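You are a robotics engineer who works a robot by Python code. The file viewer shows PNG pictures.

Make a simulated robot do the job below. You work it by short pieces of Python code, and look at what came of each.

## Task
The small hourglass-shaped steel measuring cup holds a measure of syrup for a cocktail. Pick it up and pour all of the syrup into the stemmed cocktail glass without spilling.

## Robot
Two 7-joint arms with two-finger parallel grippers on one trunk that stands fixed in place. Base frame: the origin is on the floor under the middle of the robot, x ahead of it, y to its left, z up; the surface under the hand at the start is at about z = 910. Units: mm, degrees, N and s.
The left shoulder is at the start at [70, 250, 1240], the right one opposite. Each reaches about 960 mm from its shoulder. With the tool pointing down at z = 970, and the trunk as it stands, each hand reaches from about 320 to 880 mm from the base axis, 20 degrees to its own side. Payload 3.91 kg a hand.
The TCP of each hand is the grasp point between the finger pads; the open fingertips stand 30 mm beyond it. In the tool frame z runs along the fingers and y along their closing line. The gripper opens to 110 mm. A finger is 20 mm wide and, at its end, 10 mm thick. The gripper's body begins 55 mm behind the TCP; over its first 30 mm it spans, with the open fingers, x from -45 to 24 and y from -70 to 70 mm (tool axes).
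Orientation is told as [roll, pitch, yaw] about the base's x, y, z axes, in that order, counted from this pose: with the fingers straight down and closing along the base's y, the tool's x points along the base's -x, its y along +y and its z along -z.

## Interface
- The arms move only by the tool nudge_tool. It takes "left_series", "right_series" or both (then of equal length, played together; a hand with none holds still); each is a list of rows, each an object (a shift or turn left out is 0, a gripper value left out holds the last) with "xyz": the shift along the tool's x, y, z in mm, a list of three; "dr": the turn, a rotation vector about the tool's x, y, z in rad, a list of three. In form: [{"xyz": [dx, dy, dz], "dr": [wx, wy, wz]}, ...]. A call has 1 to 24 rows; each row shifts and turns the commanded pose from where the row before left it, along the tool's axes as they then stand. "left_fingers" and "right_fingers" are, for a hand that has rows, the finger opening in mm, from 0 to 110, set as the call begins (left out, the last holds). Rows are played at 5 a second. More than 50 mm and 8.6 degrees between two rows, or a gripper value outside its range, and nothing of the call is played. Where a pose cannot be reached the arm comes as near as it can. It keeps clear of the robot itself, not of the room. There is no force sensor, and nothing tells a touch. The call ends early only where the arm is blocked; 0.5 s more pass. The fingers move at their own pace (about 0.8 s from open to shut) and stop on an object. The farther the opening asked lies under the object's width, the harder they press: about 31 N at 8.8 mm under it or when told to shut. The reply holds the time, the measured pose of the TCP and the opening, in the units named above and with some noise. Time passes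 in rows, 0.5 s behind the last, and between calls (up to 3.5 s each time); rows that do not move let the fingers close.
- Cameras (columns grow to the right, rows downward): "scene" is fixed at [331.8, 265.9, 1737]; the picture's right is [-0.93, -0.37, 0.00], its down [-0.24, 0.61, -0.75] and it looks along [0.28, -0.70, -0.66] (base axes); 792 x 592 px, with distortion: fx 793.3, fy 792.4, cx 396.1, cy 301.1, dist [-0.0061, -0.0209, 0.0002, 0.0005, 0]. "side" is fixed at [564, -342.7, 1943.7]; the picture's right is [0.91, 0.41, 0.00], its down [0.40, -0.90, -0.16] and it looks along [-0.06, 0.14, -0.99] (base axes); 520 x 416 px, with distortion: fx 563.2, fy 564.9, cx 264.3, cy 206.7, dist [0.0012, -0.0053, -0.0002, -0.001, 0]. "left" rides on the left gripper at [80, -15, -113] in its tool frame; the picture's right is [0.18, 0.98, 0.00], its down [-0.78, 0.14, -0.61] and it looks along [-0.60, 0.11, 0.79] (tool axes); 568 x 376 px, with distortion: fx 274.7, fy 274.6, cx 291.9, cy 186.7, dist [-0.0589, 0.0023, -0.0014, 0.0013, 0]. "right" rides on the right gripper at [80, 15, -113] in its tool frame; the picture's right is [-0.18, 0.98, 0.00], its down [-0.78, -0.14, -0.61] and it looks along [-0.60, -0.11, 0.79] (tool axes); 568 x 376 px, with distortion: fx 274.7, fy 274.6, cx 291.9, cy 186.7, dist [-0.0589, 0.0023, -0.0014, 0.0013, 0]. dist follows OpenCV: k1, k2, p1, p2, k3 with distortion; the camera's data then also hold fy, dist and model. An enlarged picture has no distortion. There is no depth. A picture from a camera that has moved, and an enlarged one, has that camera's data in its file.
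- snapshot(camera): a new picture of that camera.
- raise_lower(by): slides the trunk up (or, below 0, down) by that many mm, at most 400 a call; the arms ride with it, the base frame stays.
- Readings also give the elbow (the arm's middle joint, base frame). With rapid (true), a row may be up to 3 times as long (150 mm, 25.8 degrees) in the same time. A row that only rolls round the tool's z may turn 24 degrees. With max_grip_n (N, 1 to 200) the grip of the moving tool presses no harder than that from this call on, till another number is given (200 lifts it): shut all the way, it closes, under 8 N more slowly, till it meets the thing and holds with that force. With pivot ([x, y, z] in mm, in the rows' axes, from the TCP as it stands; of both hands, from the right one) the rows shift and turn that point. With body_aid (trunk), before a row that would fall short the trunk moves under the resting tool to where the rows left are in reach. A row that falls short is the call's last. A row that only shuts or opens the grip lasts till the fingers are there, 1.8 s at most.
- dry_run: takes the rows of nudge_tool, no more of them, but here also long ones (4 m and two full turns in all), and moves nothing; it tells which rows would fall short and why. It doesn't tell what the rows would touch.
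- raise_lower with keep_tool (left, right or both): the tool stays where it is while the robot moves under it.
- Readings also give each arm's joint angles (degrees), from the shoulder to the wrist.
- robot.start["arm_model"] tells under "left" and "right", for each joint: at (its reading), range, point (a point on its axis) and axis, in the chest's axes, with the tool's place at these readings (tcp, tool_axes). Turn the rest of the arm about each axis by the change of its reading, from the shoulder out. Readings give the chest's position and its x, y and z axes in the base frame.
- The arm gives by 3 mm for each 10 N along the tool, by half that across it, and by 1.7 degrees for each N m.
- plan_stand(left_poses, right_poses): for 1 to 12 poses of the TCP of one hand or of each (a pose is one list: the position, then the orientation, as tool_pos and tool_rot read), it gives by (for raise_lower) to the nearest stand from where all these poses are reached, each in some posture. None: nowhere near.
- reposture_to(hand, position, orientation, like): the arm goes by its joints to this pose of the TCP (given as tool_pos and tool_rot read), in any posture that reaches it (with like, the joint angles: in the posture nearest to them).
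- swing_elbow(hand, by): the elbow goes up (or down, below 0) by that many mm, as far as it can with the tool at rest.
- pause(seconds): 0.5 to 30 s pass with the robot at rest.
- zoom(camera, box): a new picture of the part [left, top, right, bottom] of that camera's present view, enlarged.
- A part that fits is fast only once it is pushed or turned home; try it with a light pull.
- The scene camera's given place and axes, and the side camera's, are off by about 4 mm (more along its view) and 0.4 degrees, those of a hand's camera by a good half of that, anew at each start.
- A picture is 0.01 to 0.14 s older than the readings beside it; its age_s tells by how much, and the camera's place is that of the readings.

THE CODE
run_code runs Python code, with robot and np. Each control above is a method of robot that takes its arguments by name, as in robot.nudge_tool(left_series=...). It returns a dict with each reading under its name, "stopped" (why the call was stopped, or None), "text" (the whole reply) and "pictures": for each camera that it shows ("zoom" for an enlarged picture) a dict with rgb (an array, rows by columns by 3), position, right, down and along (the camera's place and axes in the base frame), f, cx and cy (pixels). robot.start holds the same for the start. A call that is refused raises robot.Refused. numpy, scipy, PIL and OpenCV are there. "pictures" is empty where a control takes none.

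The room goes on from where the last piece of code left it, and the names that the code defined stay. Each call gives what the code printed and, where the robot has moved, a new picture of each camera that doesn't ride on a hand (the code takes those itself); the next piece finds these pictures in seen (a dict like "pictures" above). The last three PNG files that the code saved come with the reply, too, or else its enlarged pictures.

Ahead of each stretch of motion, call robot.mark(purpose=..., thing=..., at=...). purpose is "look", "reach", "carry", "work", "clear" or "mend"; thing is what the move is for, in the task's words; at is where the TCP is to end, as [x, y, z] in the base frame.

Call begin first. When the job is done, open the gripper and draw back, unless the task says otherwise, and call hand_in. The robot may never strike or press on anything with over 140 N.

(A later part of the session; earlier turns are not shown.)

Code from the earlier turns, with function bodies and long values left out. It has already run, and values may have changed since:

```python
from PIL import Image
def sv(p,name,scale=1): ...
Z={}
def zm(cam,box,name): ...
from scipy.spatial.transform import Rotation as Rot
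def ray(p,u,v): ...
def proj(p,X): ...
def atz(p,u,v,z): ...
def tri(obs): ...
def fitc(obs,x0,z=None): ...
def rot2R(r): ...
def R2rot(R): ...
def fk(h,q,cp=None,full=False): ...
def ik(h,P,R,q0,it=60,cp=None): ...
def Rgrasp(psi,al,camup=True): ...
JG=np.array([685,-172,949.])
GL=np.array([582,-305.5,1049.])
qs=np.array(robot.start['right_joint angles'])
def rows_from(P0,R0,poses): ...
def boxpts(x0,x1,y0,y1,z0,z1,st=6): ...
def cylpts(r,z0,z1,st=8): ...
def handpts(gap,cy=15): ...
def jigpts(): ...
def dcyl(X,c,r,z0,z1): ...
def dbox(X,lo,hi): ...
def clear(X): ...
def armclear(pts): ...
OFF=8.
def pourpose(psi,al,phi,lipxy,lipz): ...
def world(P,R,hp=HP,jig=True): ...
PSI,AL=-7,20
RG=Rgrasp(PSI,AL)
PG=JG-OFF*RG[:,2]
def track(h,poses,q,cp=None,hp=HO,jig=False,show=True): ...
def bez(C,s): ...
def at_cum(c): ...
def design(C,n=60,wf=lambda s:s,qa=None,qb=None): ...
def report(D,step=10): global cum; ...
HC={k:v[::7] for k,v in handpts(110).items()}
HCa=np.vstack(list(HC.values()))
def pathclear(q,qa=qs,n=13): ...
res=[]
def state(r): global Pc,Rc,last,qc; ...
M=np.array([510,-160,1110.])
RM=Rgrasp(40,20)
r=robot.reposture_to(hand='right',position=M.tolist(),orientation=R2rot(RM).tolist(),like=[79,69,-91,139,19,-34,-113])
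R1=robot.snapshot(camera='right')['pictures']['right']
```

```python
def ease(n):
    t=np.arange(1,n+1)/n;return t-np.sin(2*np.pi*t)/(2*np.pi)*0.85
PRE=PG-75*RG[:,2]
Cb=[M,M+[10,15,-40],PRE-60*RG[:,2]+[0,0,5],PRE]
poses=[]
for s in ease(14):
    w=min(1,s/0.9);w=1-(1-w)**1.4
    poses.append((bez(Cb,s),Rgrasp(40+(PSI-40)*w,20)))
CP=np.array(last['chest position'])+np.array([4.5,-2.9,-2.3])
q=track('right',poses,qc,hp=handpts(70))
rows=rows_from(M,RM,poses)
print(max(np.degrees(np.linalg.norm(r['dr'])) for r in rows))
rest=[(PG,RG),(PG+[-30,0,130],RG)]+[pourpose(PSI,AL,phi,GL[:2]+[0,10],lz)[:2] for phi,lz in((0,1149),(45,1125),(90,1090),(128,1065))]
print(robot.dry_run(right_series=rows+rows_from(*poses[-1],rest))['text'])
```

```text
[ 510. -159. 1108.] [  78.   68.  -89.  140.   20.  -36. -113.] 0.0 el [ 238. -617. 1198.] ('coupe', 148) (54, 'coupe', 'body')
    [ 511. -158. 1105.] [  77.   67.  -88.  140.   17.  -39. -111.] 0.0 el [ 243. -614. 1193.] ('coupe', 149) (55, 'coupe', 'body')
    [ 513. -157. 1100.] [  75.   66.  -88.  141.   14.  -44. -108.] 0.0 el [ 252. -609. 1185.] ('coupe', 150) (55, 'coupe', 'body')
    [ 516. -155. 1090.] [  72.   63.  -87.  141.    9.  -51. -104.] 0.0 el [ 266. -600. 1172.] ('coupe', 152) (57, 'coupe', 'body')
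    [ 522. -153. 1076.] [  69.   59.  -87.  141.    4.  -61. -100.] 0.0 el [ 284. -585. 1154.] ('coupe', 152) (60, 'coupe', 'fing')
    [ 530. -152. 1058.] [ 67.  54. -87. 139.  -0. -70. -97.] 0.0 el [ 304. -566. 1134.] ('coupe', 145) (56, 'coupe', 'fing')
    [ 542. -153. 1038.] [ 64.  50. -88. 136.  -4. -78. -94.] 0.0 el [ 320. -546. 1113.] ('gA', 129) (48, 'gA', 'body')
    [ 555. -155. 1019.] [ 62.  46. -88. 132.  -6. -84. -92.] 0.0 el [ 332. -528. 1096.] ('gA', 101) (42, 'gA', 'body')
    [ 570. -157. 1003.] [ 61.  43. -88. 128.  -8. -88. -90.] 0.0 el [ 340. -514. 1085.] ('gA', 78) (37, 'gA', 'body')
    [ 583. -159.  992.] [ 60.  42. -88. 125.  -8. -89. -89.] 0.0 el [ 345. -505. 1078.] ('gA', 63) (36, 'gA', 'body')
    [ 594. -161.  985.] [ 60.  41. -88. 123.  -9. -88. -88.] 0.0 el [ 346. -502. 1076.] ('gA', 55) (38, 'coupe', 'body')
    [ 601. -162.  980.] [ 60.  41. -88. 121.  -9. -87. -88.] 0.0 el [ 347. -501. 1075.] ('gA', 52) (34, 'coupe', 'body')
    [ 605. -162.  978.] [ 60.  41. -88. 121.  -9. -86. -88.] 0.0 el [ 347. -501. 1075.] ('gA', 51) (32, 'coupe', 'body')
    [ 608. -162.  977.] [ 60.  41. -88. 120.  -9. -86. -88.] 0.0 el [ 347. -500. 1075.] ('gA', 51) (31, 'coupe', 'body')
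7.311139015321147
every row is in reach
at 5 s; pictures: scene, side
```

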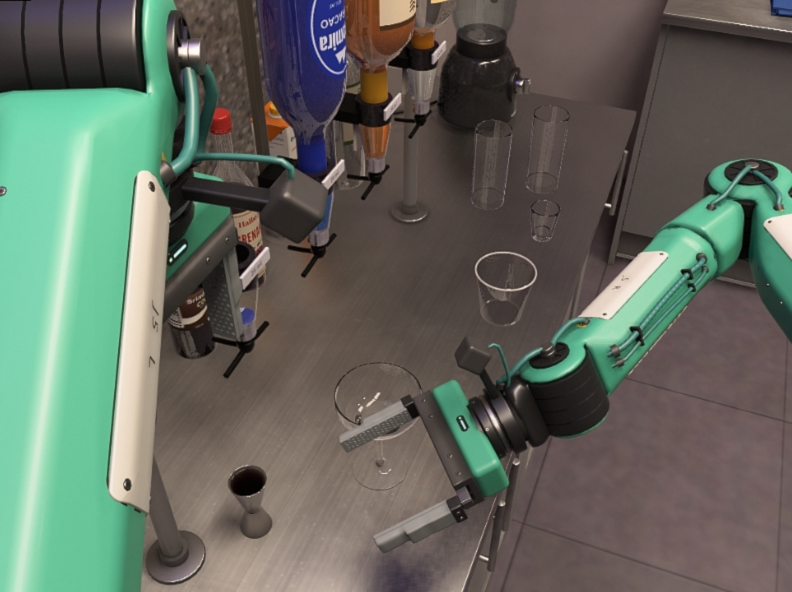

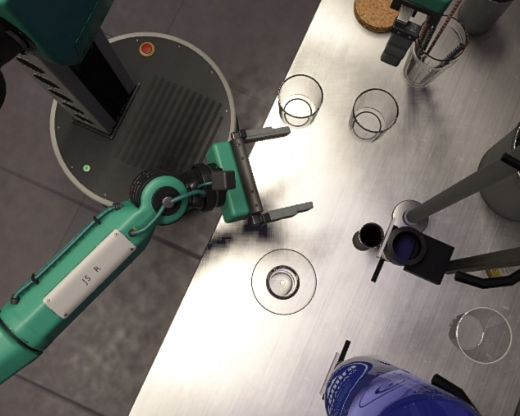

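```python
from PIL import ImageDraw
def over(p,name,sets,scale=1):
    im=Image.fromarray(p['rgb'])
    if scale!=1: im=im.resize((int(im.width*scale),int(im.height*scale)),Image.LANCZOS)
    d=ImageDraw.Draw(im)
    for X,c in sets:
        for u,v in (proj(p,X)+0.5)*scale-0.5: d.ellipse([u-1.5,v-1.5,u+1.5,v+1.5],fill=c)
    im.save(name)
def tips(P,R,gap):
    g=gap/2
    return np.array([[x,s*(g+t),30] for x in(-10,10) for s in(1,-1) for t in(0,10)])@R.T+P
T=tips(Pc,Rc,109.8)
bodyc=np.array([[x,y,z] for x in(-45,24) for y in(-70,70) for z in(-55,-85)])@Rc.T+Pc
for cam,box,n in(('scene',[320,410,520,560],'cs'),('side',[205,110,335,230],'cd'),('right',[150,90,450,250],'cr')):
    p=robot.zoom(camera=cam,box=box)['pictures']['zoom'];Z[n]=p
    sc=1 if cam=='scene' else 2
    over(p,n+'.png',[(T,'red'),(bodyc,'yellow')],sc);print(n,((proj(p,T)+.5)*sc-.5).round(1).tolist())
```

```text
cs [[106.7, 165.2], [96.2, 136.3], [235.2, 519.0], [248.3, 555.0], [78.1, 125.7], [67.7, 96.7], [205.9, 482.1], [219.0, 518.5]]
cd [[777.2, 650.2], [790.4, 693.3], [635.7, 186.5], [623.1, 145.1], [813.9, 627.5], [827.4, 671.5], [668.7, 154.4], [655.8, 112.2]]
cr [[892.4, 298.2], [956.4, 288.4], [242.4, 397.4], [187.6, 405.8], [896.9, 182.7], [966.1, 171.3], [198.2, 297.9], [139.7, 307.5]]
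at 5 s; pictures: cs.png, cd.png, cr.png
```

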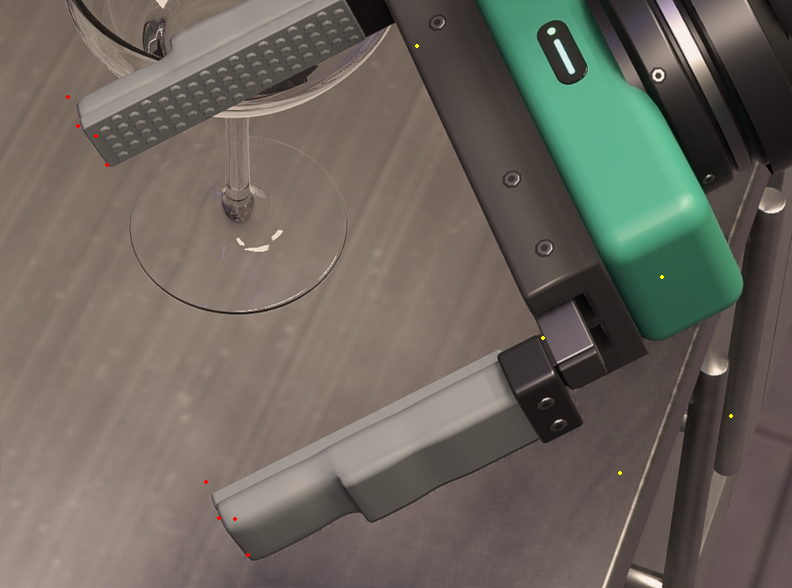

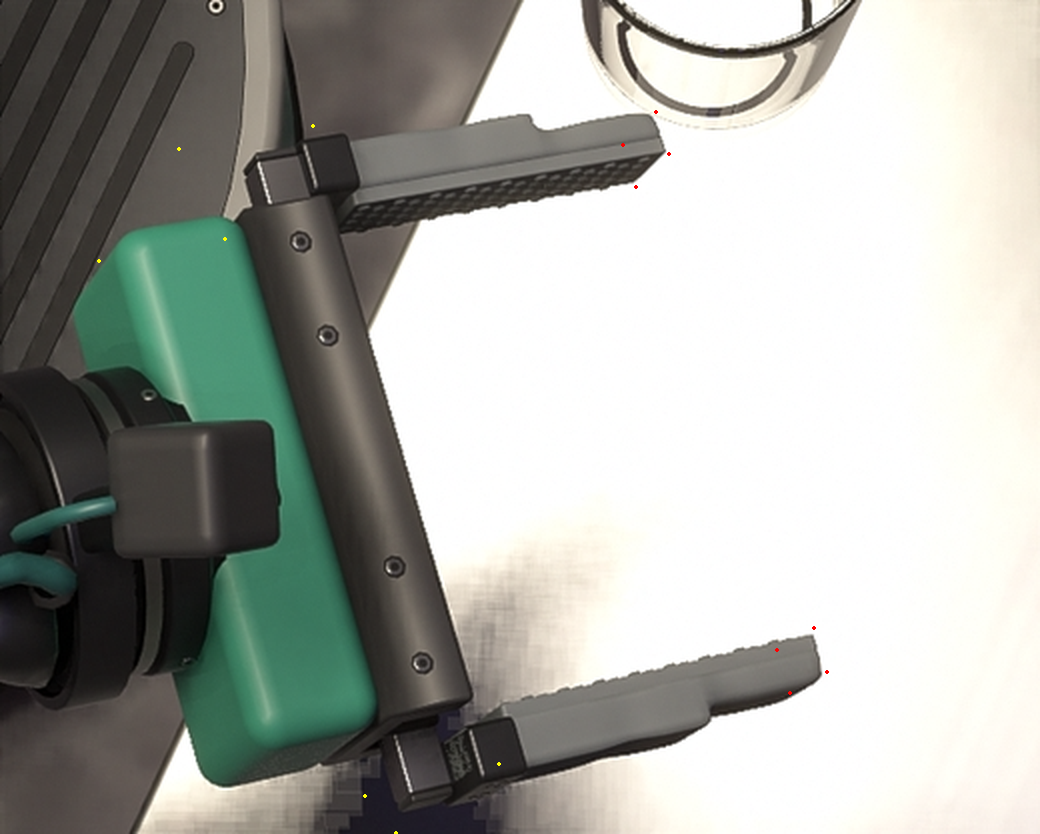

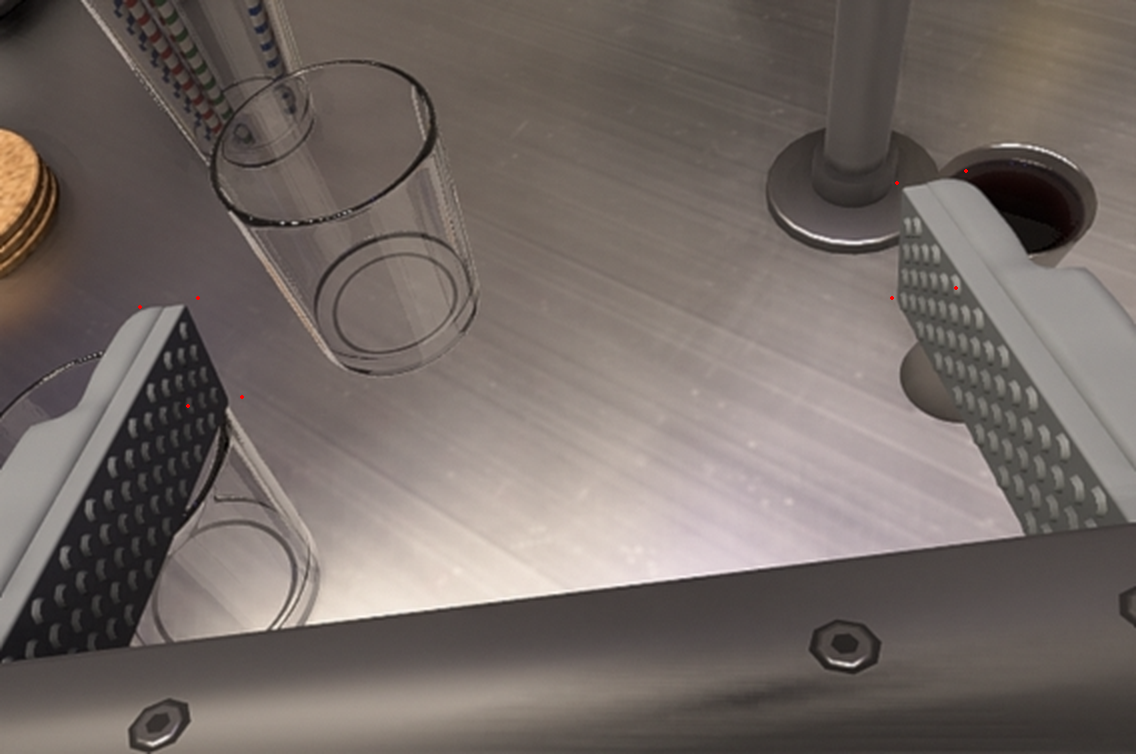

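```python
robot.mark(purpose='reach',thing='steel measuring cup',at=PG.round(1).tolist())
r=robot.nudge_tool(right_series=rows,right_fingers=60)
state(r);Pcmd,Rcmd=poses[-1];print(Pcmd,R2rot(Rcmd), 'err',Pc-Pcmd,np.degrees(Rot.from_matrix(Rc@Rcmd.T).as_rotvec()))
R2=robot.snapshot(camera='right')['pictures']['right'];sv(R2,'r2.png',2)
p=robot.zoom(camera='right',box=[190,60,420,240])['pictures']['zoom'];Z['p2']=p
def circ(c,r,n=36): return np.array([[c[0]+r*np.cos(a),c[1]+r*np.sin(a),c[2]] for a in np.linspace(0,2*np.pi,n,endpoint=False)])
over(p,'p2.png',[(tips(Pc,Rc,r['right_finger_gap']),'red'),(circ(JG+[0,0,49],21.8),'lime'),(circ(JG,9.4),'lime'),(circ(JG-[0,0,39],19.7),'lime')],2)
print(((proj(p,tips(Pc,Rc,r['right_finger_gap']))+.5)*2-.5).round(1).tolist())
```

```text
t 8.1 stopped None P [ 608.1 -163.4  976.6] rot [-0.8, 69.8, 172.1] gap 59.6 
 q [ 59.9  41.4 -87.6 120.5  -8.7 -85.5 -87.4] el [339.1, -498.9, 1078.6] chest [3.5, -0.5, 1234.5]
[ 607.58687156 -162.49486302  977.3876719 ] [  0.  70. 173.] err [ 0.51312844 -0.90513698 -0.7876719 ] [ 0.29853677  0.16265993 -0.14872158]
[[733.2, 397.0], [801.5, 386.6], [343.9, 456.4], [281.4, 465.9], [724.4, 273.4], [798.0, 261.3], [306.3, 342.2], [239.5, 353.2]]
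at 8 s; pictures: scene, side, r2.png, p2.png
```

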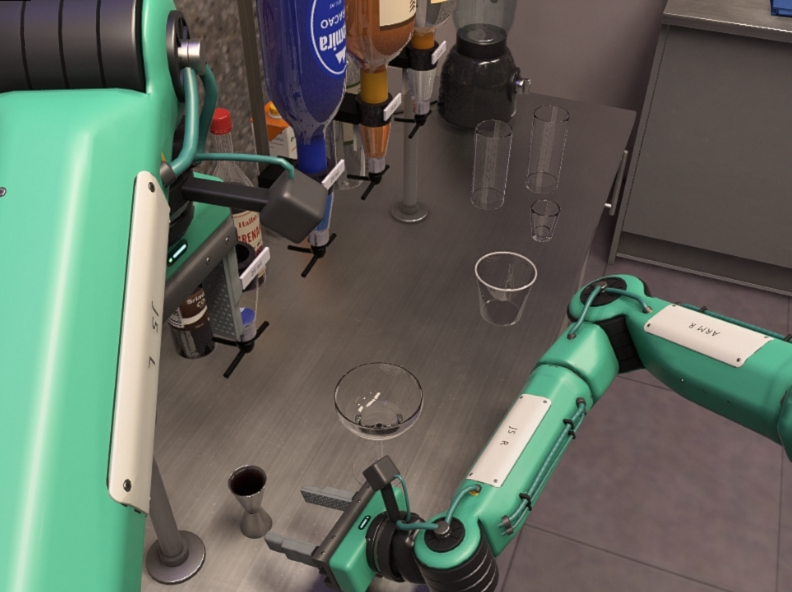

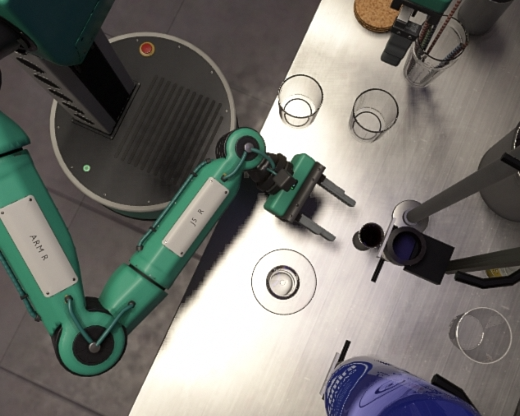

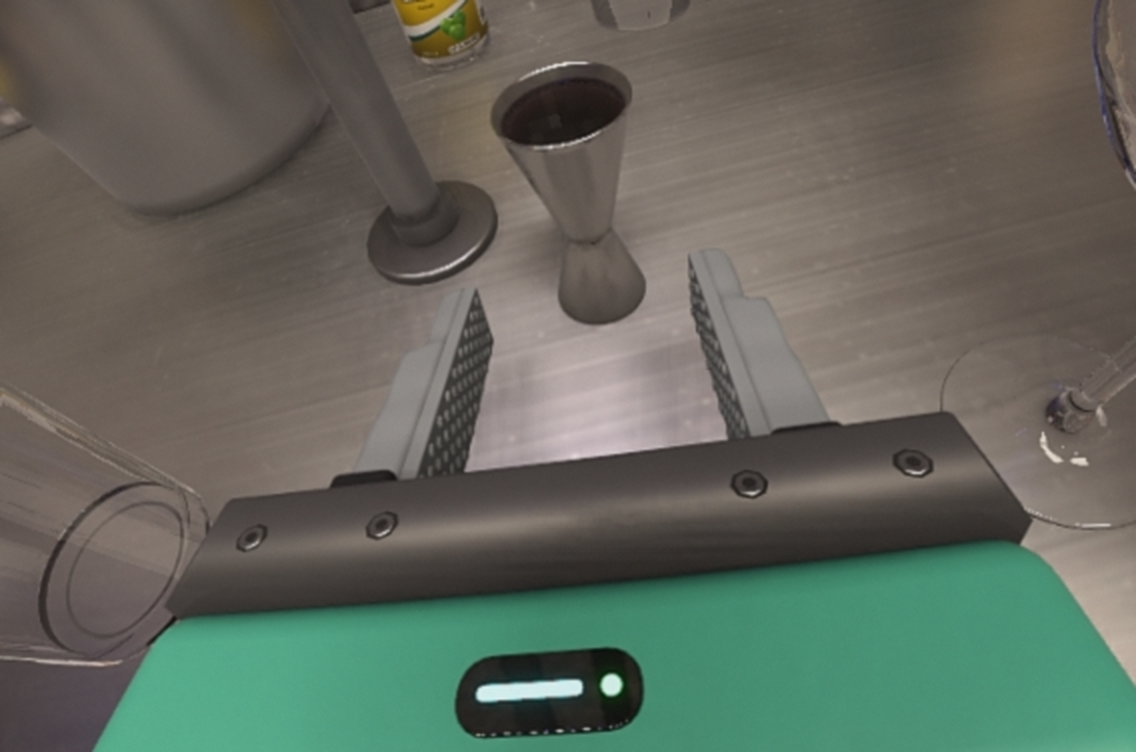

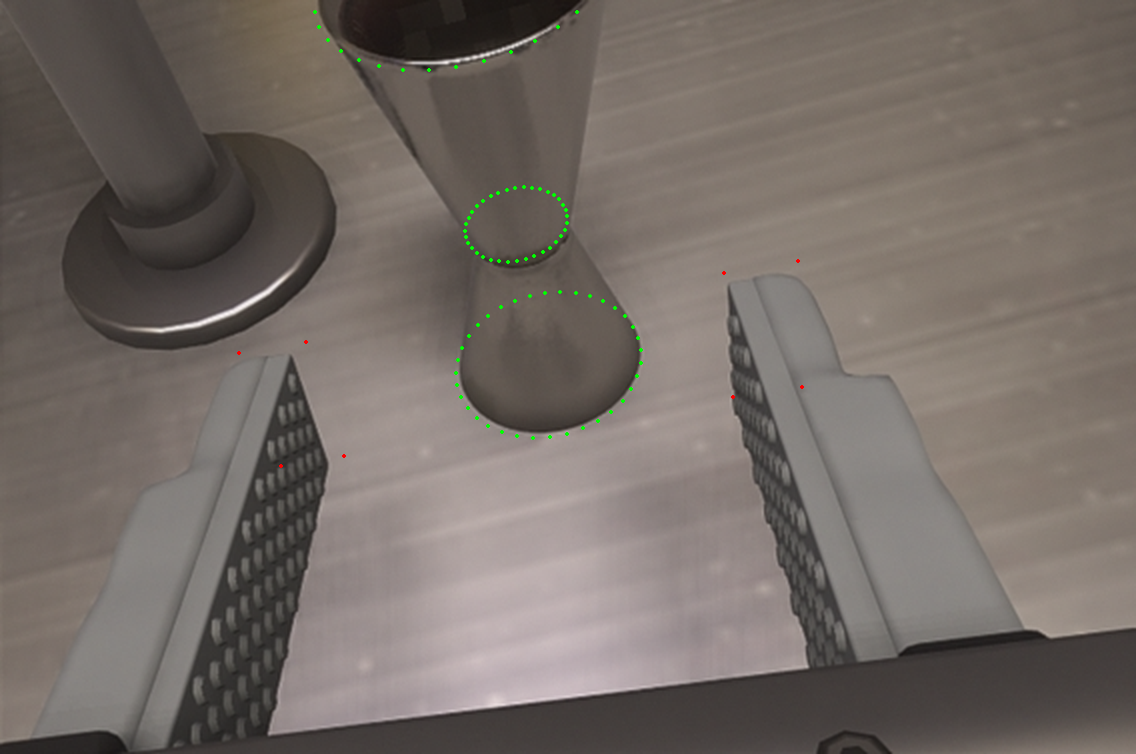

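```python
p=robot.zoom(camera='right',box=[215,20,365,175])['pictures']['zoom'];Z['p3']=p;sv(p,'p3.png',3)
p=robot.zoom(camera='scene',box=[215,455,365,570])['pictures']['zoom'];Z['p4']=p
over(p,'p4.png',[(tips(Pc,Rc,59.6),'red'),(circ(JG+[0,0,49],21.8),'lime'),(circ(JG,9.4),'lime'),(circ(JG-[0,0,39],19.7),'lime')],1.5)
p=robot.zoom(camera='side',box=[300,170,400,260])['pictures']['zoom'];Z['p5']=p
over(p,'p5.png',[(tips(Pc,Rc,59.6),'red'),(circ(JG+[0,0,49],21.8),'lime'),(circ(JG-[0,0,39],19.7),'lime')],2)
```

```text
at 8 s; pictures: p3.png, p4.png, p5.png
```

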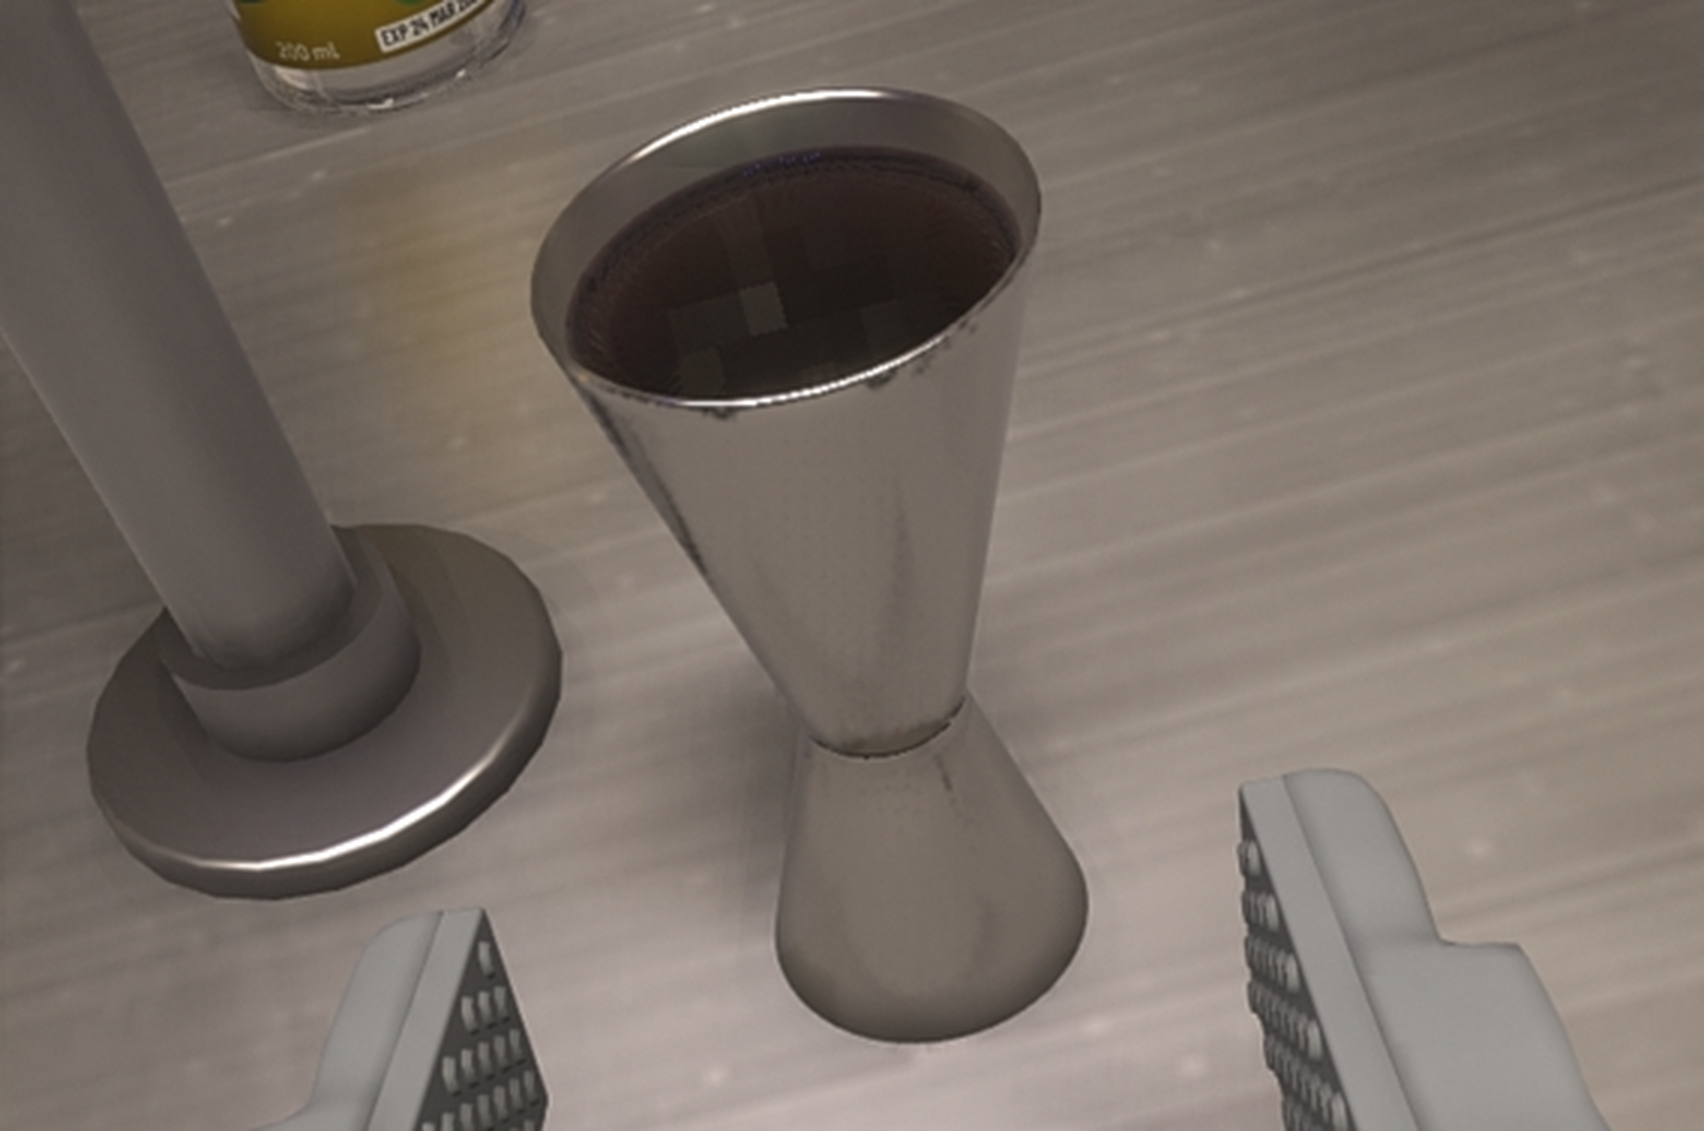

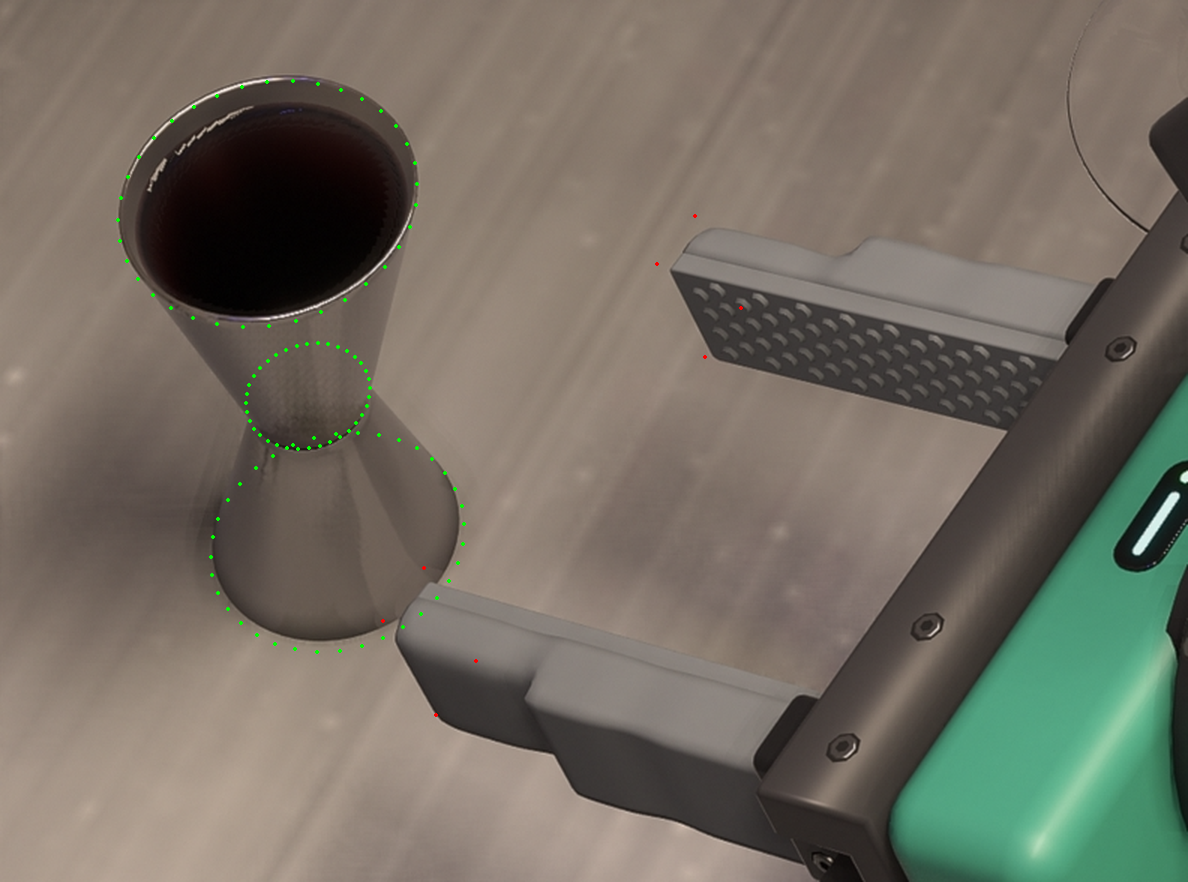

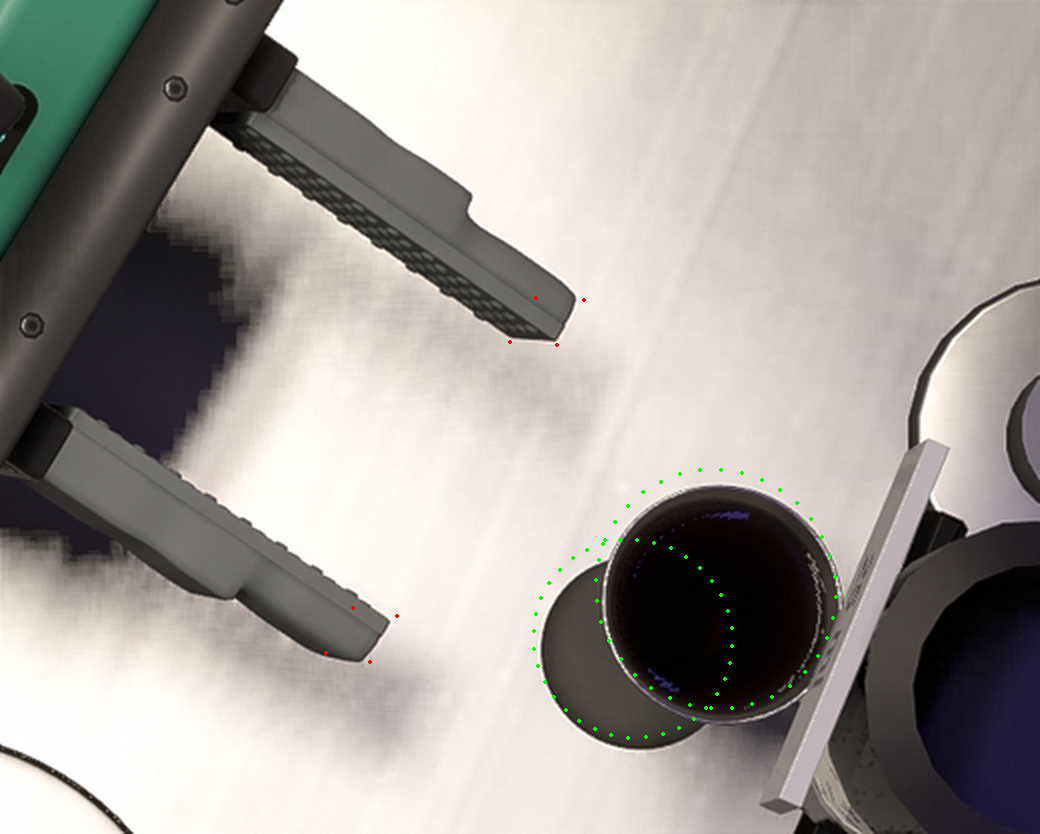

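```python
def s3(pts):return [((u+.5)/3-.5,(v+.5)/3-.5) for u,v in pts]
p=dict(Z['p3'])
# camera shift from the fingertip corners
obs=s3([(483,908),(1240,787)])
Tt=np.array([[10,-30.8,29.3],[10,30.8,29.3]])@Rc.T+Pc
print('finger pred',proj(p,Tt).round(1),'obs',np.round(obs,1))
rim=s3([(531,295),(850,89),(1041,200),(720,408),(600,177),(980,112),(960,325),(590,385)])
wa=s3([(815,740),(868,758),(920,746),(955,717),(966,697)])
ba=s3([(776,940),(915,1042),(1088,905),(820,1014),(1030,1000)])
liq=s3([(566,325),(860,147),(1017,240),(660,205),(970,175)])
duv=(np.mean(obs,0)-proj(p,Tt).mean(0));print(duv/p['f']*162)
p['position']=p['position']-(duv[0]*p['right']+duv[1]*p['down'])/p['f']*162
for nm,pts,r0,z0 in(('rim',rim,22,998),('waist',wa,9,948),('base',ba,19,911),('liq',liq,19,993)):
    for z in (z0-2,z0,z0+2): print(nm,z,fitc([(p,pts)],[686,-173,r0],z=z))
```

```text
finger pred [[165.3 297.2]
 [415.4 256.1]] obs [[160.7 302.3]
 [413.  262. ]]
[-0.88171038  1.38522581]
rim 996 (array([ 691.2, -174.1,   22.5]), np.float64(0.3))
rim 998 (array([ 687.8, -174. ,   22.1]), np.float64(0.3))
rim 1000 (array([ 684.4, -173.9,   21.6]), np.float64(0.3))
waist 946 (array([ 687.4, -174. ,    9.1]), np.float64(0.1))
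waist 948 (array([ 685.3, -173.9,    9. ]), np.float64(0.1))
waist 950 (array([ 683.1, -173.8,    8.8]), np.float64(0.1))
base 909 (array([ 688.3, -173.8,   19.4]), np.float64(0.2))
base 911 (array([ 686.6, -173.7,   19.2]), np.float64(0.2))
base 913 (array([ 684.8, -173.7,   19. ]), np.float64(0.2))
liq 991 (array([ 692.4, -174. ,   20.5]), np.float64(0.2))
liq 993 (array([ 689.1, -173.9,   20.1]), np.float64(0.2))
liq 995 (array([ 685.9, -173.8,   19.7]), np.float64(0.2))
at 8 s; pictures: none, as the robot has not moved
```

```python
JG=np.array([686.7,-173.8,947.4])
err=np.array([0.4,-0.7,-0.6])
PG=JG-OFF*RG[:,2]-err
poses=[]
for s in ease(9):
    lat=(PG-Pcmd)-RG[:,2]*((PG-Pcmd)@RG[:,2])
    poses.append((Pcmd+(PG-Pcmd-lat)*s+lat*min(1,s*2),RG))
robot.mark(purpose='reach',thing='steel measuring cup',at=PG.round(1).tolist())
r=robot.nudge_tool(right_series=rows_from(Pcmd,Rcmd,poses),right_fingers=42)
state(r);Pcmd,Rcmd=poses[-1];print(Pcmd,'err',Pc-Pcmd,np.degrees(Rot.from_matrix(Rc@Rcmd.T).as_rotvec()))
p=robot.zoom(camera='right',box=[190,40,400,260])['pictures']['zoom'];Z['g1']=p
over(p,'g1.png',[(tips(Pc,Rc,r['right_finger_gap']),'red'),(circ(JG+[0,0,51.2],21.9),'lime'),(circ(JG-[0,0,.7],9.),'lime'),(circ(JG-[0,0,36.4],19.2),'lime')],2)
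p=robot.zoom(camera='scene',box=[200,450,350,565])['pictures']['zoom'];Z['g2']=p;sv(p,'g2.png',1.3)
p=robot.zoom(camera='side',box=[320,190,410,265])['pictures']['zoom'];Z['g3']=p;sv(p,'g3.png',2)
```

```text
t 10.0 stopped None P [ 678.6 -171.8  949.4] rot [0.3, 70.1, 173.2] gap 41.7 
 q [ 60.5  38.7 -86.7 107.2  -8.1 -75.  -87.2] el [354.3, -486.5, 1076.5] chest [3.8, -0.5, 1234.5]
[ 678.83849364 -172.18384222  950.73616115] err [-0.23849364  0.38384222 -1.33616115] [-0.1136322  -0.08697822 -0.08199736]
at 10 s; pictures: scene, side, g1.png, g2.png, g3.png
```

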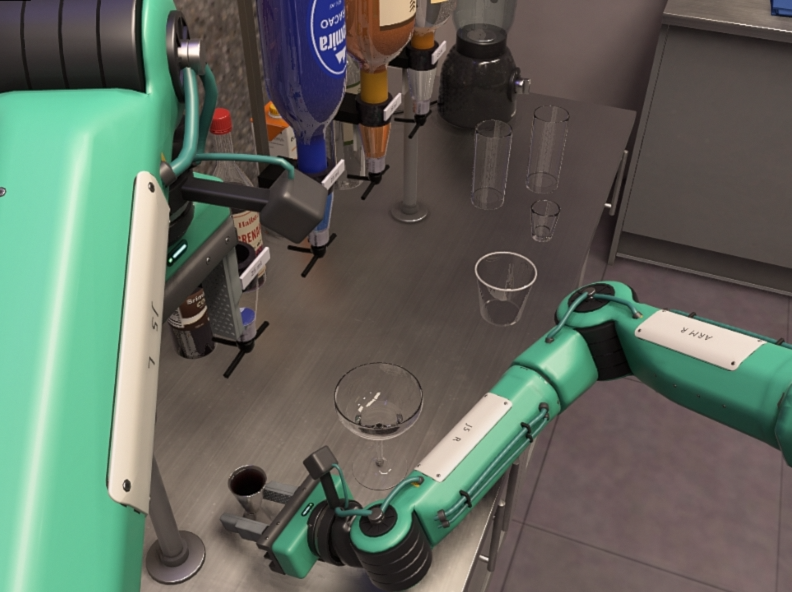

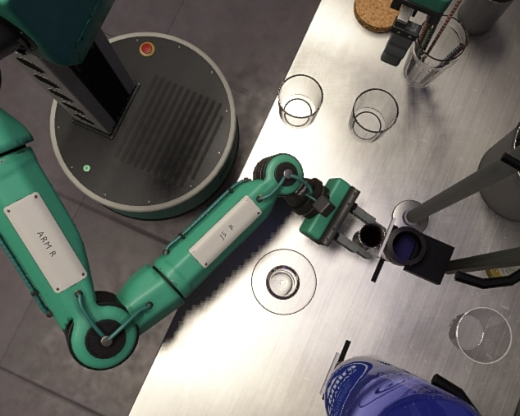

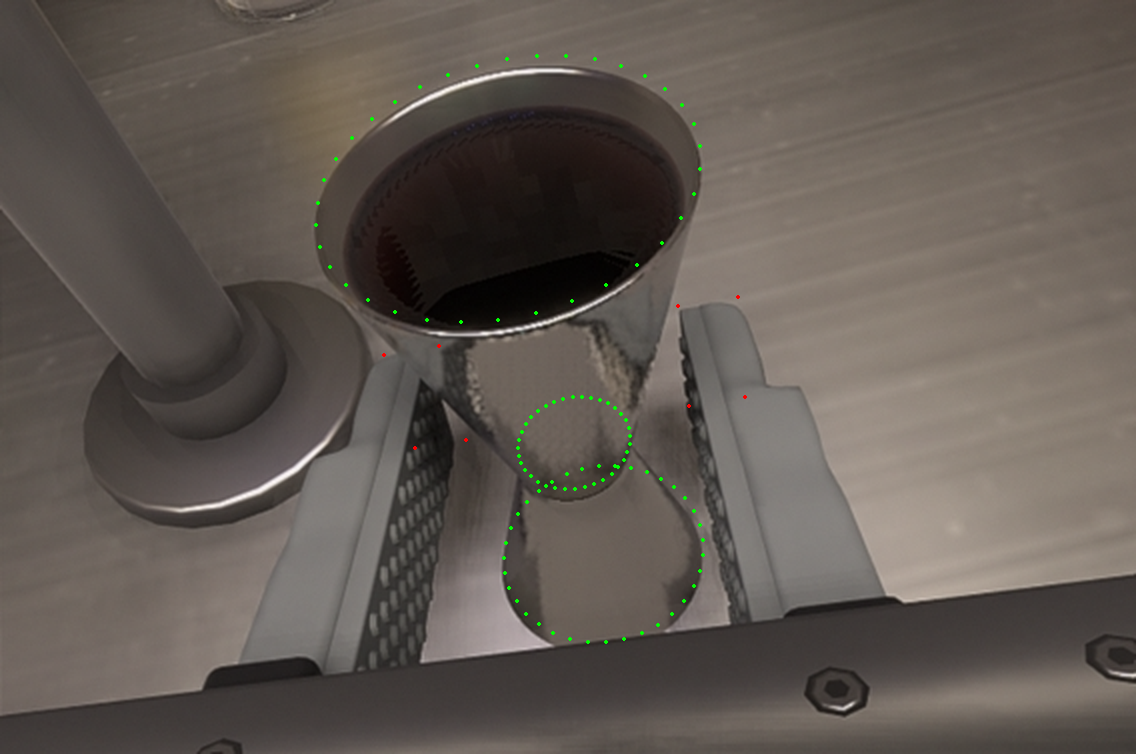

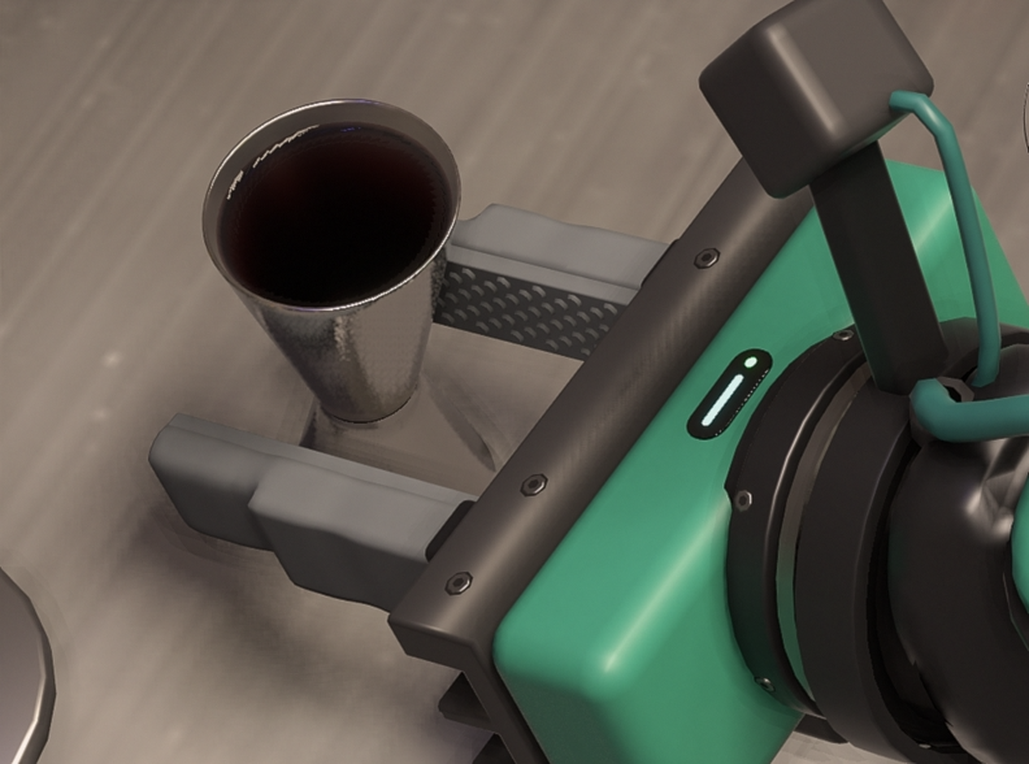

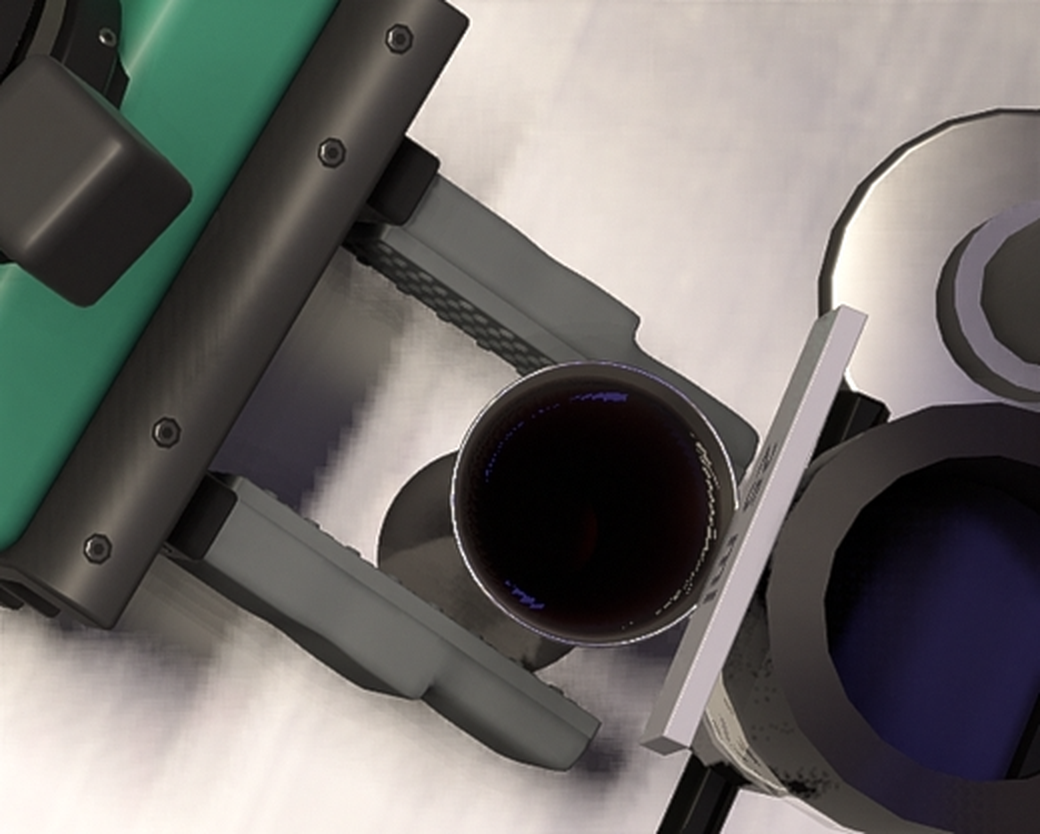

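```python
robot.mark(purpose='reach',thing='steel measuring cup',at=(Pcmd+1.4*RG[:,1]).round(1).tolist())
r=robot.nudge_tool(right_series=[{'xyz':[0,1.4,0]}],right_fingers=32);Pcmd=Pcmd+1.4*RG[:,1]
state(r)
r=robot.nudge_tool(right_series=[{'xyz':[0,0,0]}],right_fingers=0,max_grip_n=16)
state(r);print(Pcmd,'err',Pc-Pcmd,np.degrees(Rot.from_matrix(Rc@Rcmd.T).as_rotvec()))
p=robot.zoom(camera='right',box=[190,40,400,260])['pictures']['zoom'];Z['h1']=p
over(p,'h1.png',[(tips(Pc,Rc,r['right_finger_gap']),'red'),(circ(JG+[0,0,51.2],21.9),'lime'),(circ(JG-[0,0,.7],9.),'lime'),(circ(JG-[0,0,36.4],19.2),'lime')],2)
p=robot.zoom(camera='scene',box=[200,450,350,565])['pictures']['zoom'];Z['h2']=p;sv(p,'h2.png',1.3)
p=robot.zoom(camera='side',box=[320,190,410,265])['pictures']['zoom'];Z['h3']=p;sv(p,'h3.png',2)
```

```text
t 10.8 stopped None P [ 678.5 -173.4  951.8] rot [0.2, 70.0, 173.0] gap 31.7 
 q [ 60.6  39.  -86.7 107.3  -8.  -74.8 -87.3] el [351.4, -486.3, 1076.7] chest [3.8, -0.5, 1234.5]
t 11.8 stopped None P [ 678.6 -173.4  951.7] rot [-0.1, 69.9, 172.8] gap 23.6 
 q [ 60.6  39.  -86.6 107.3  -7.8 -74.8 -87.2] el [351.4, -486.3, 1076.7] chest [3.7, -0.5, 1234.5]
[ 678.66787656 -173.57340683  950.73616115] err [-0.06787656  0.17340683  0.96383885] [ 0.04638126  0.09499562 -0.10606055]
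at 13 s; pictures: scene, side, h1.png, h2.png, h3.png
```

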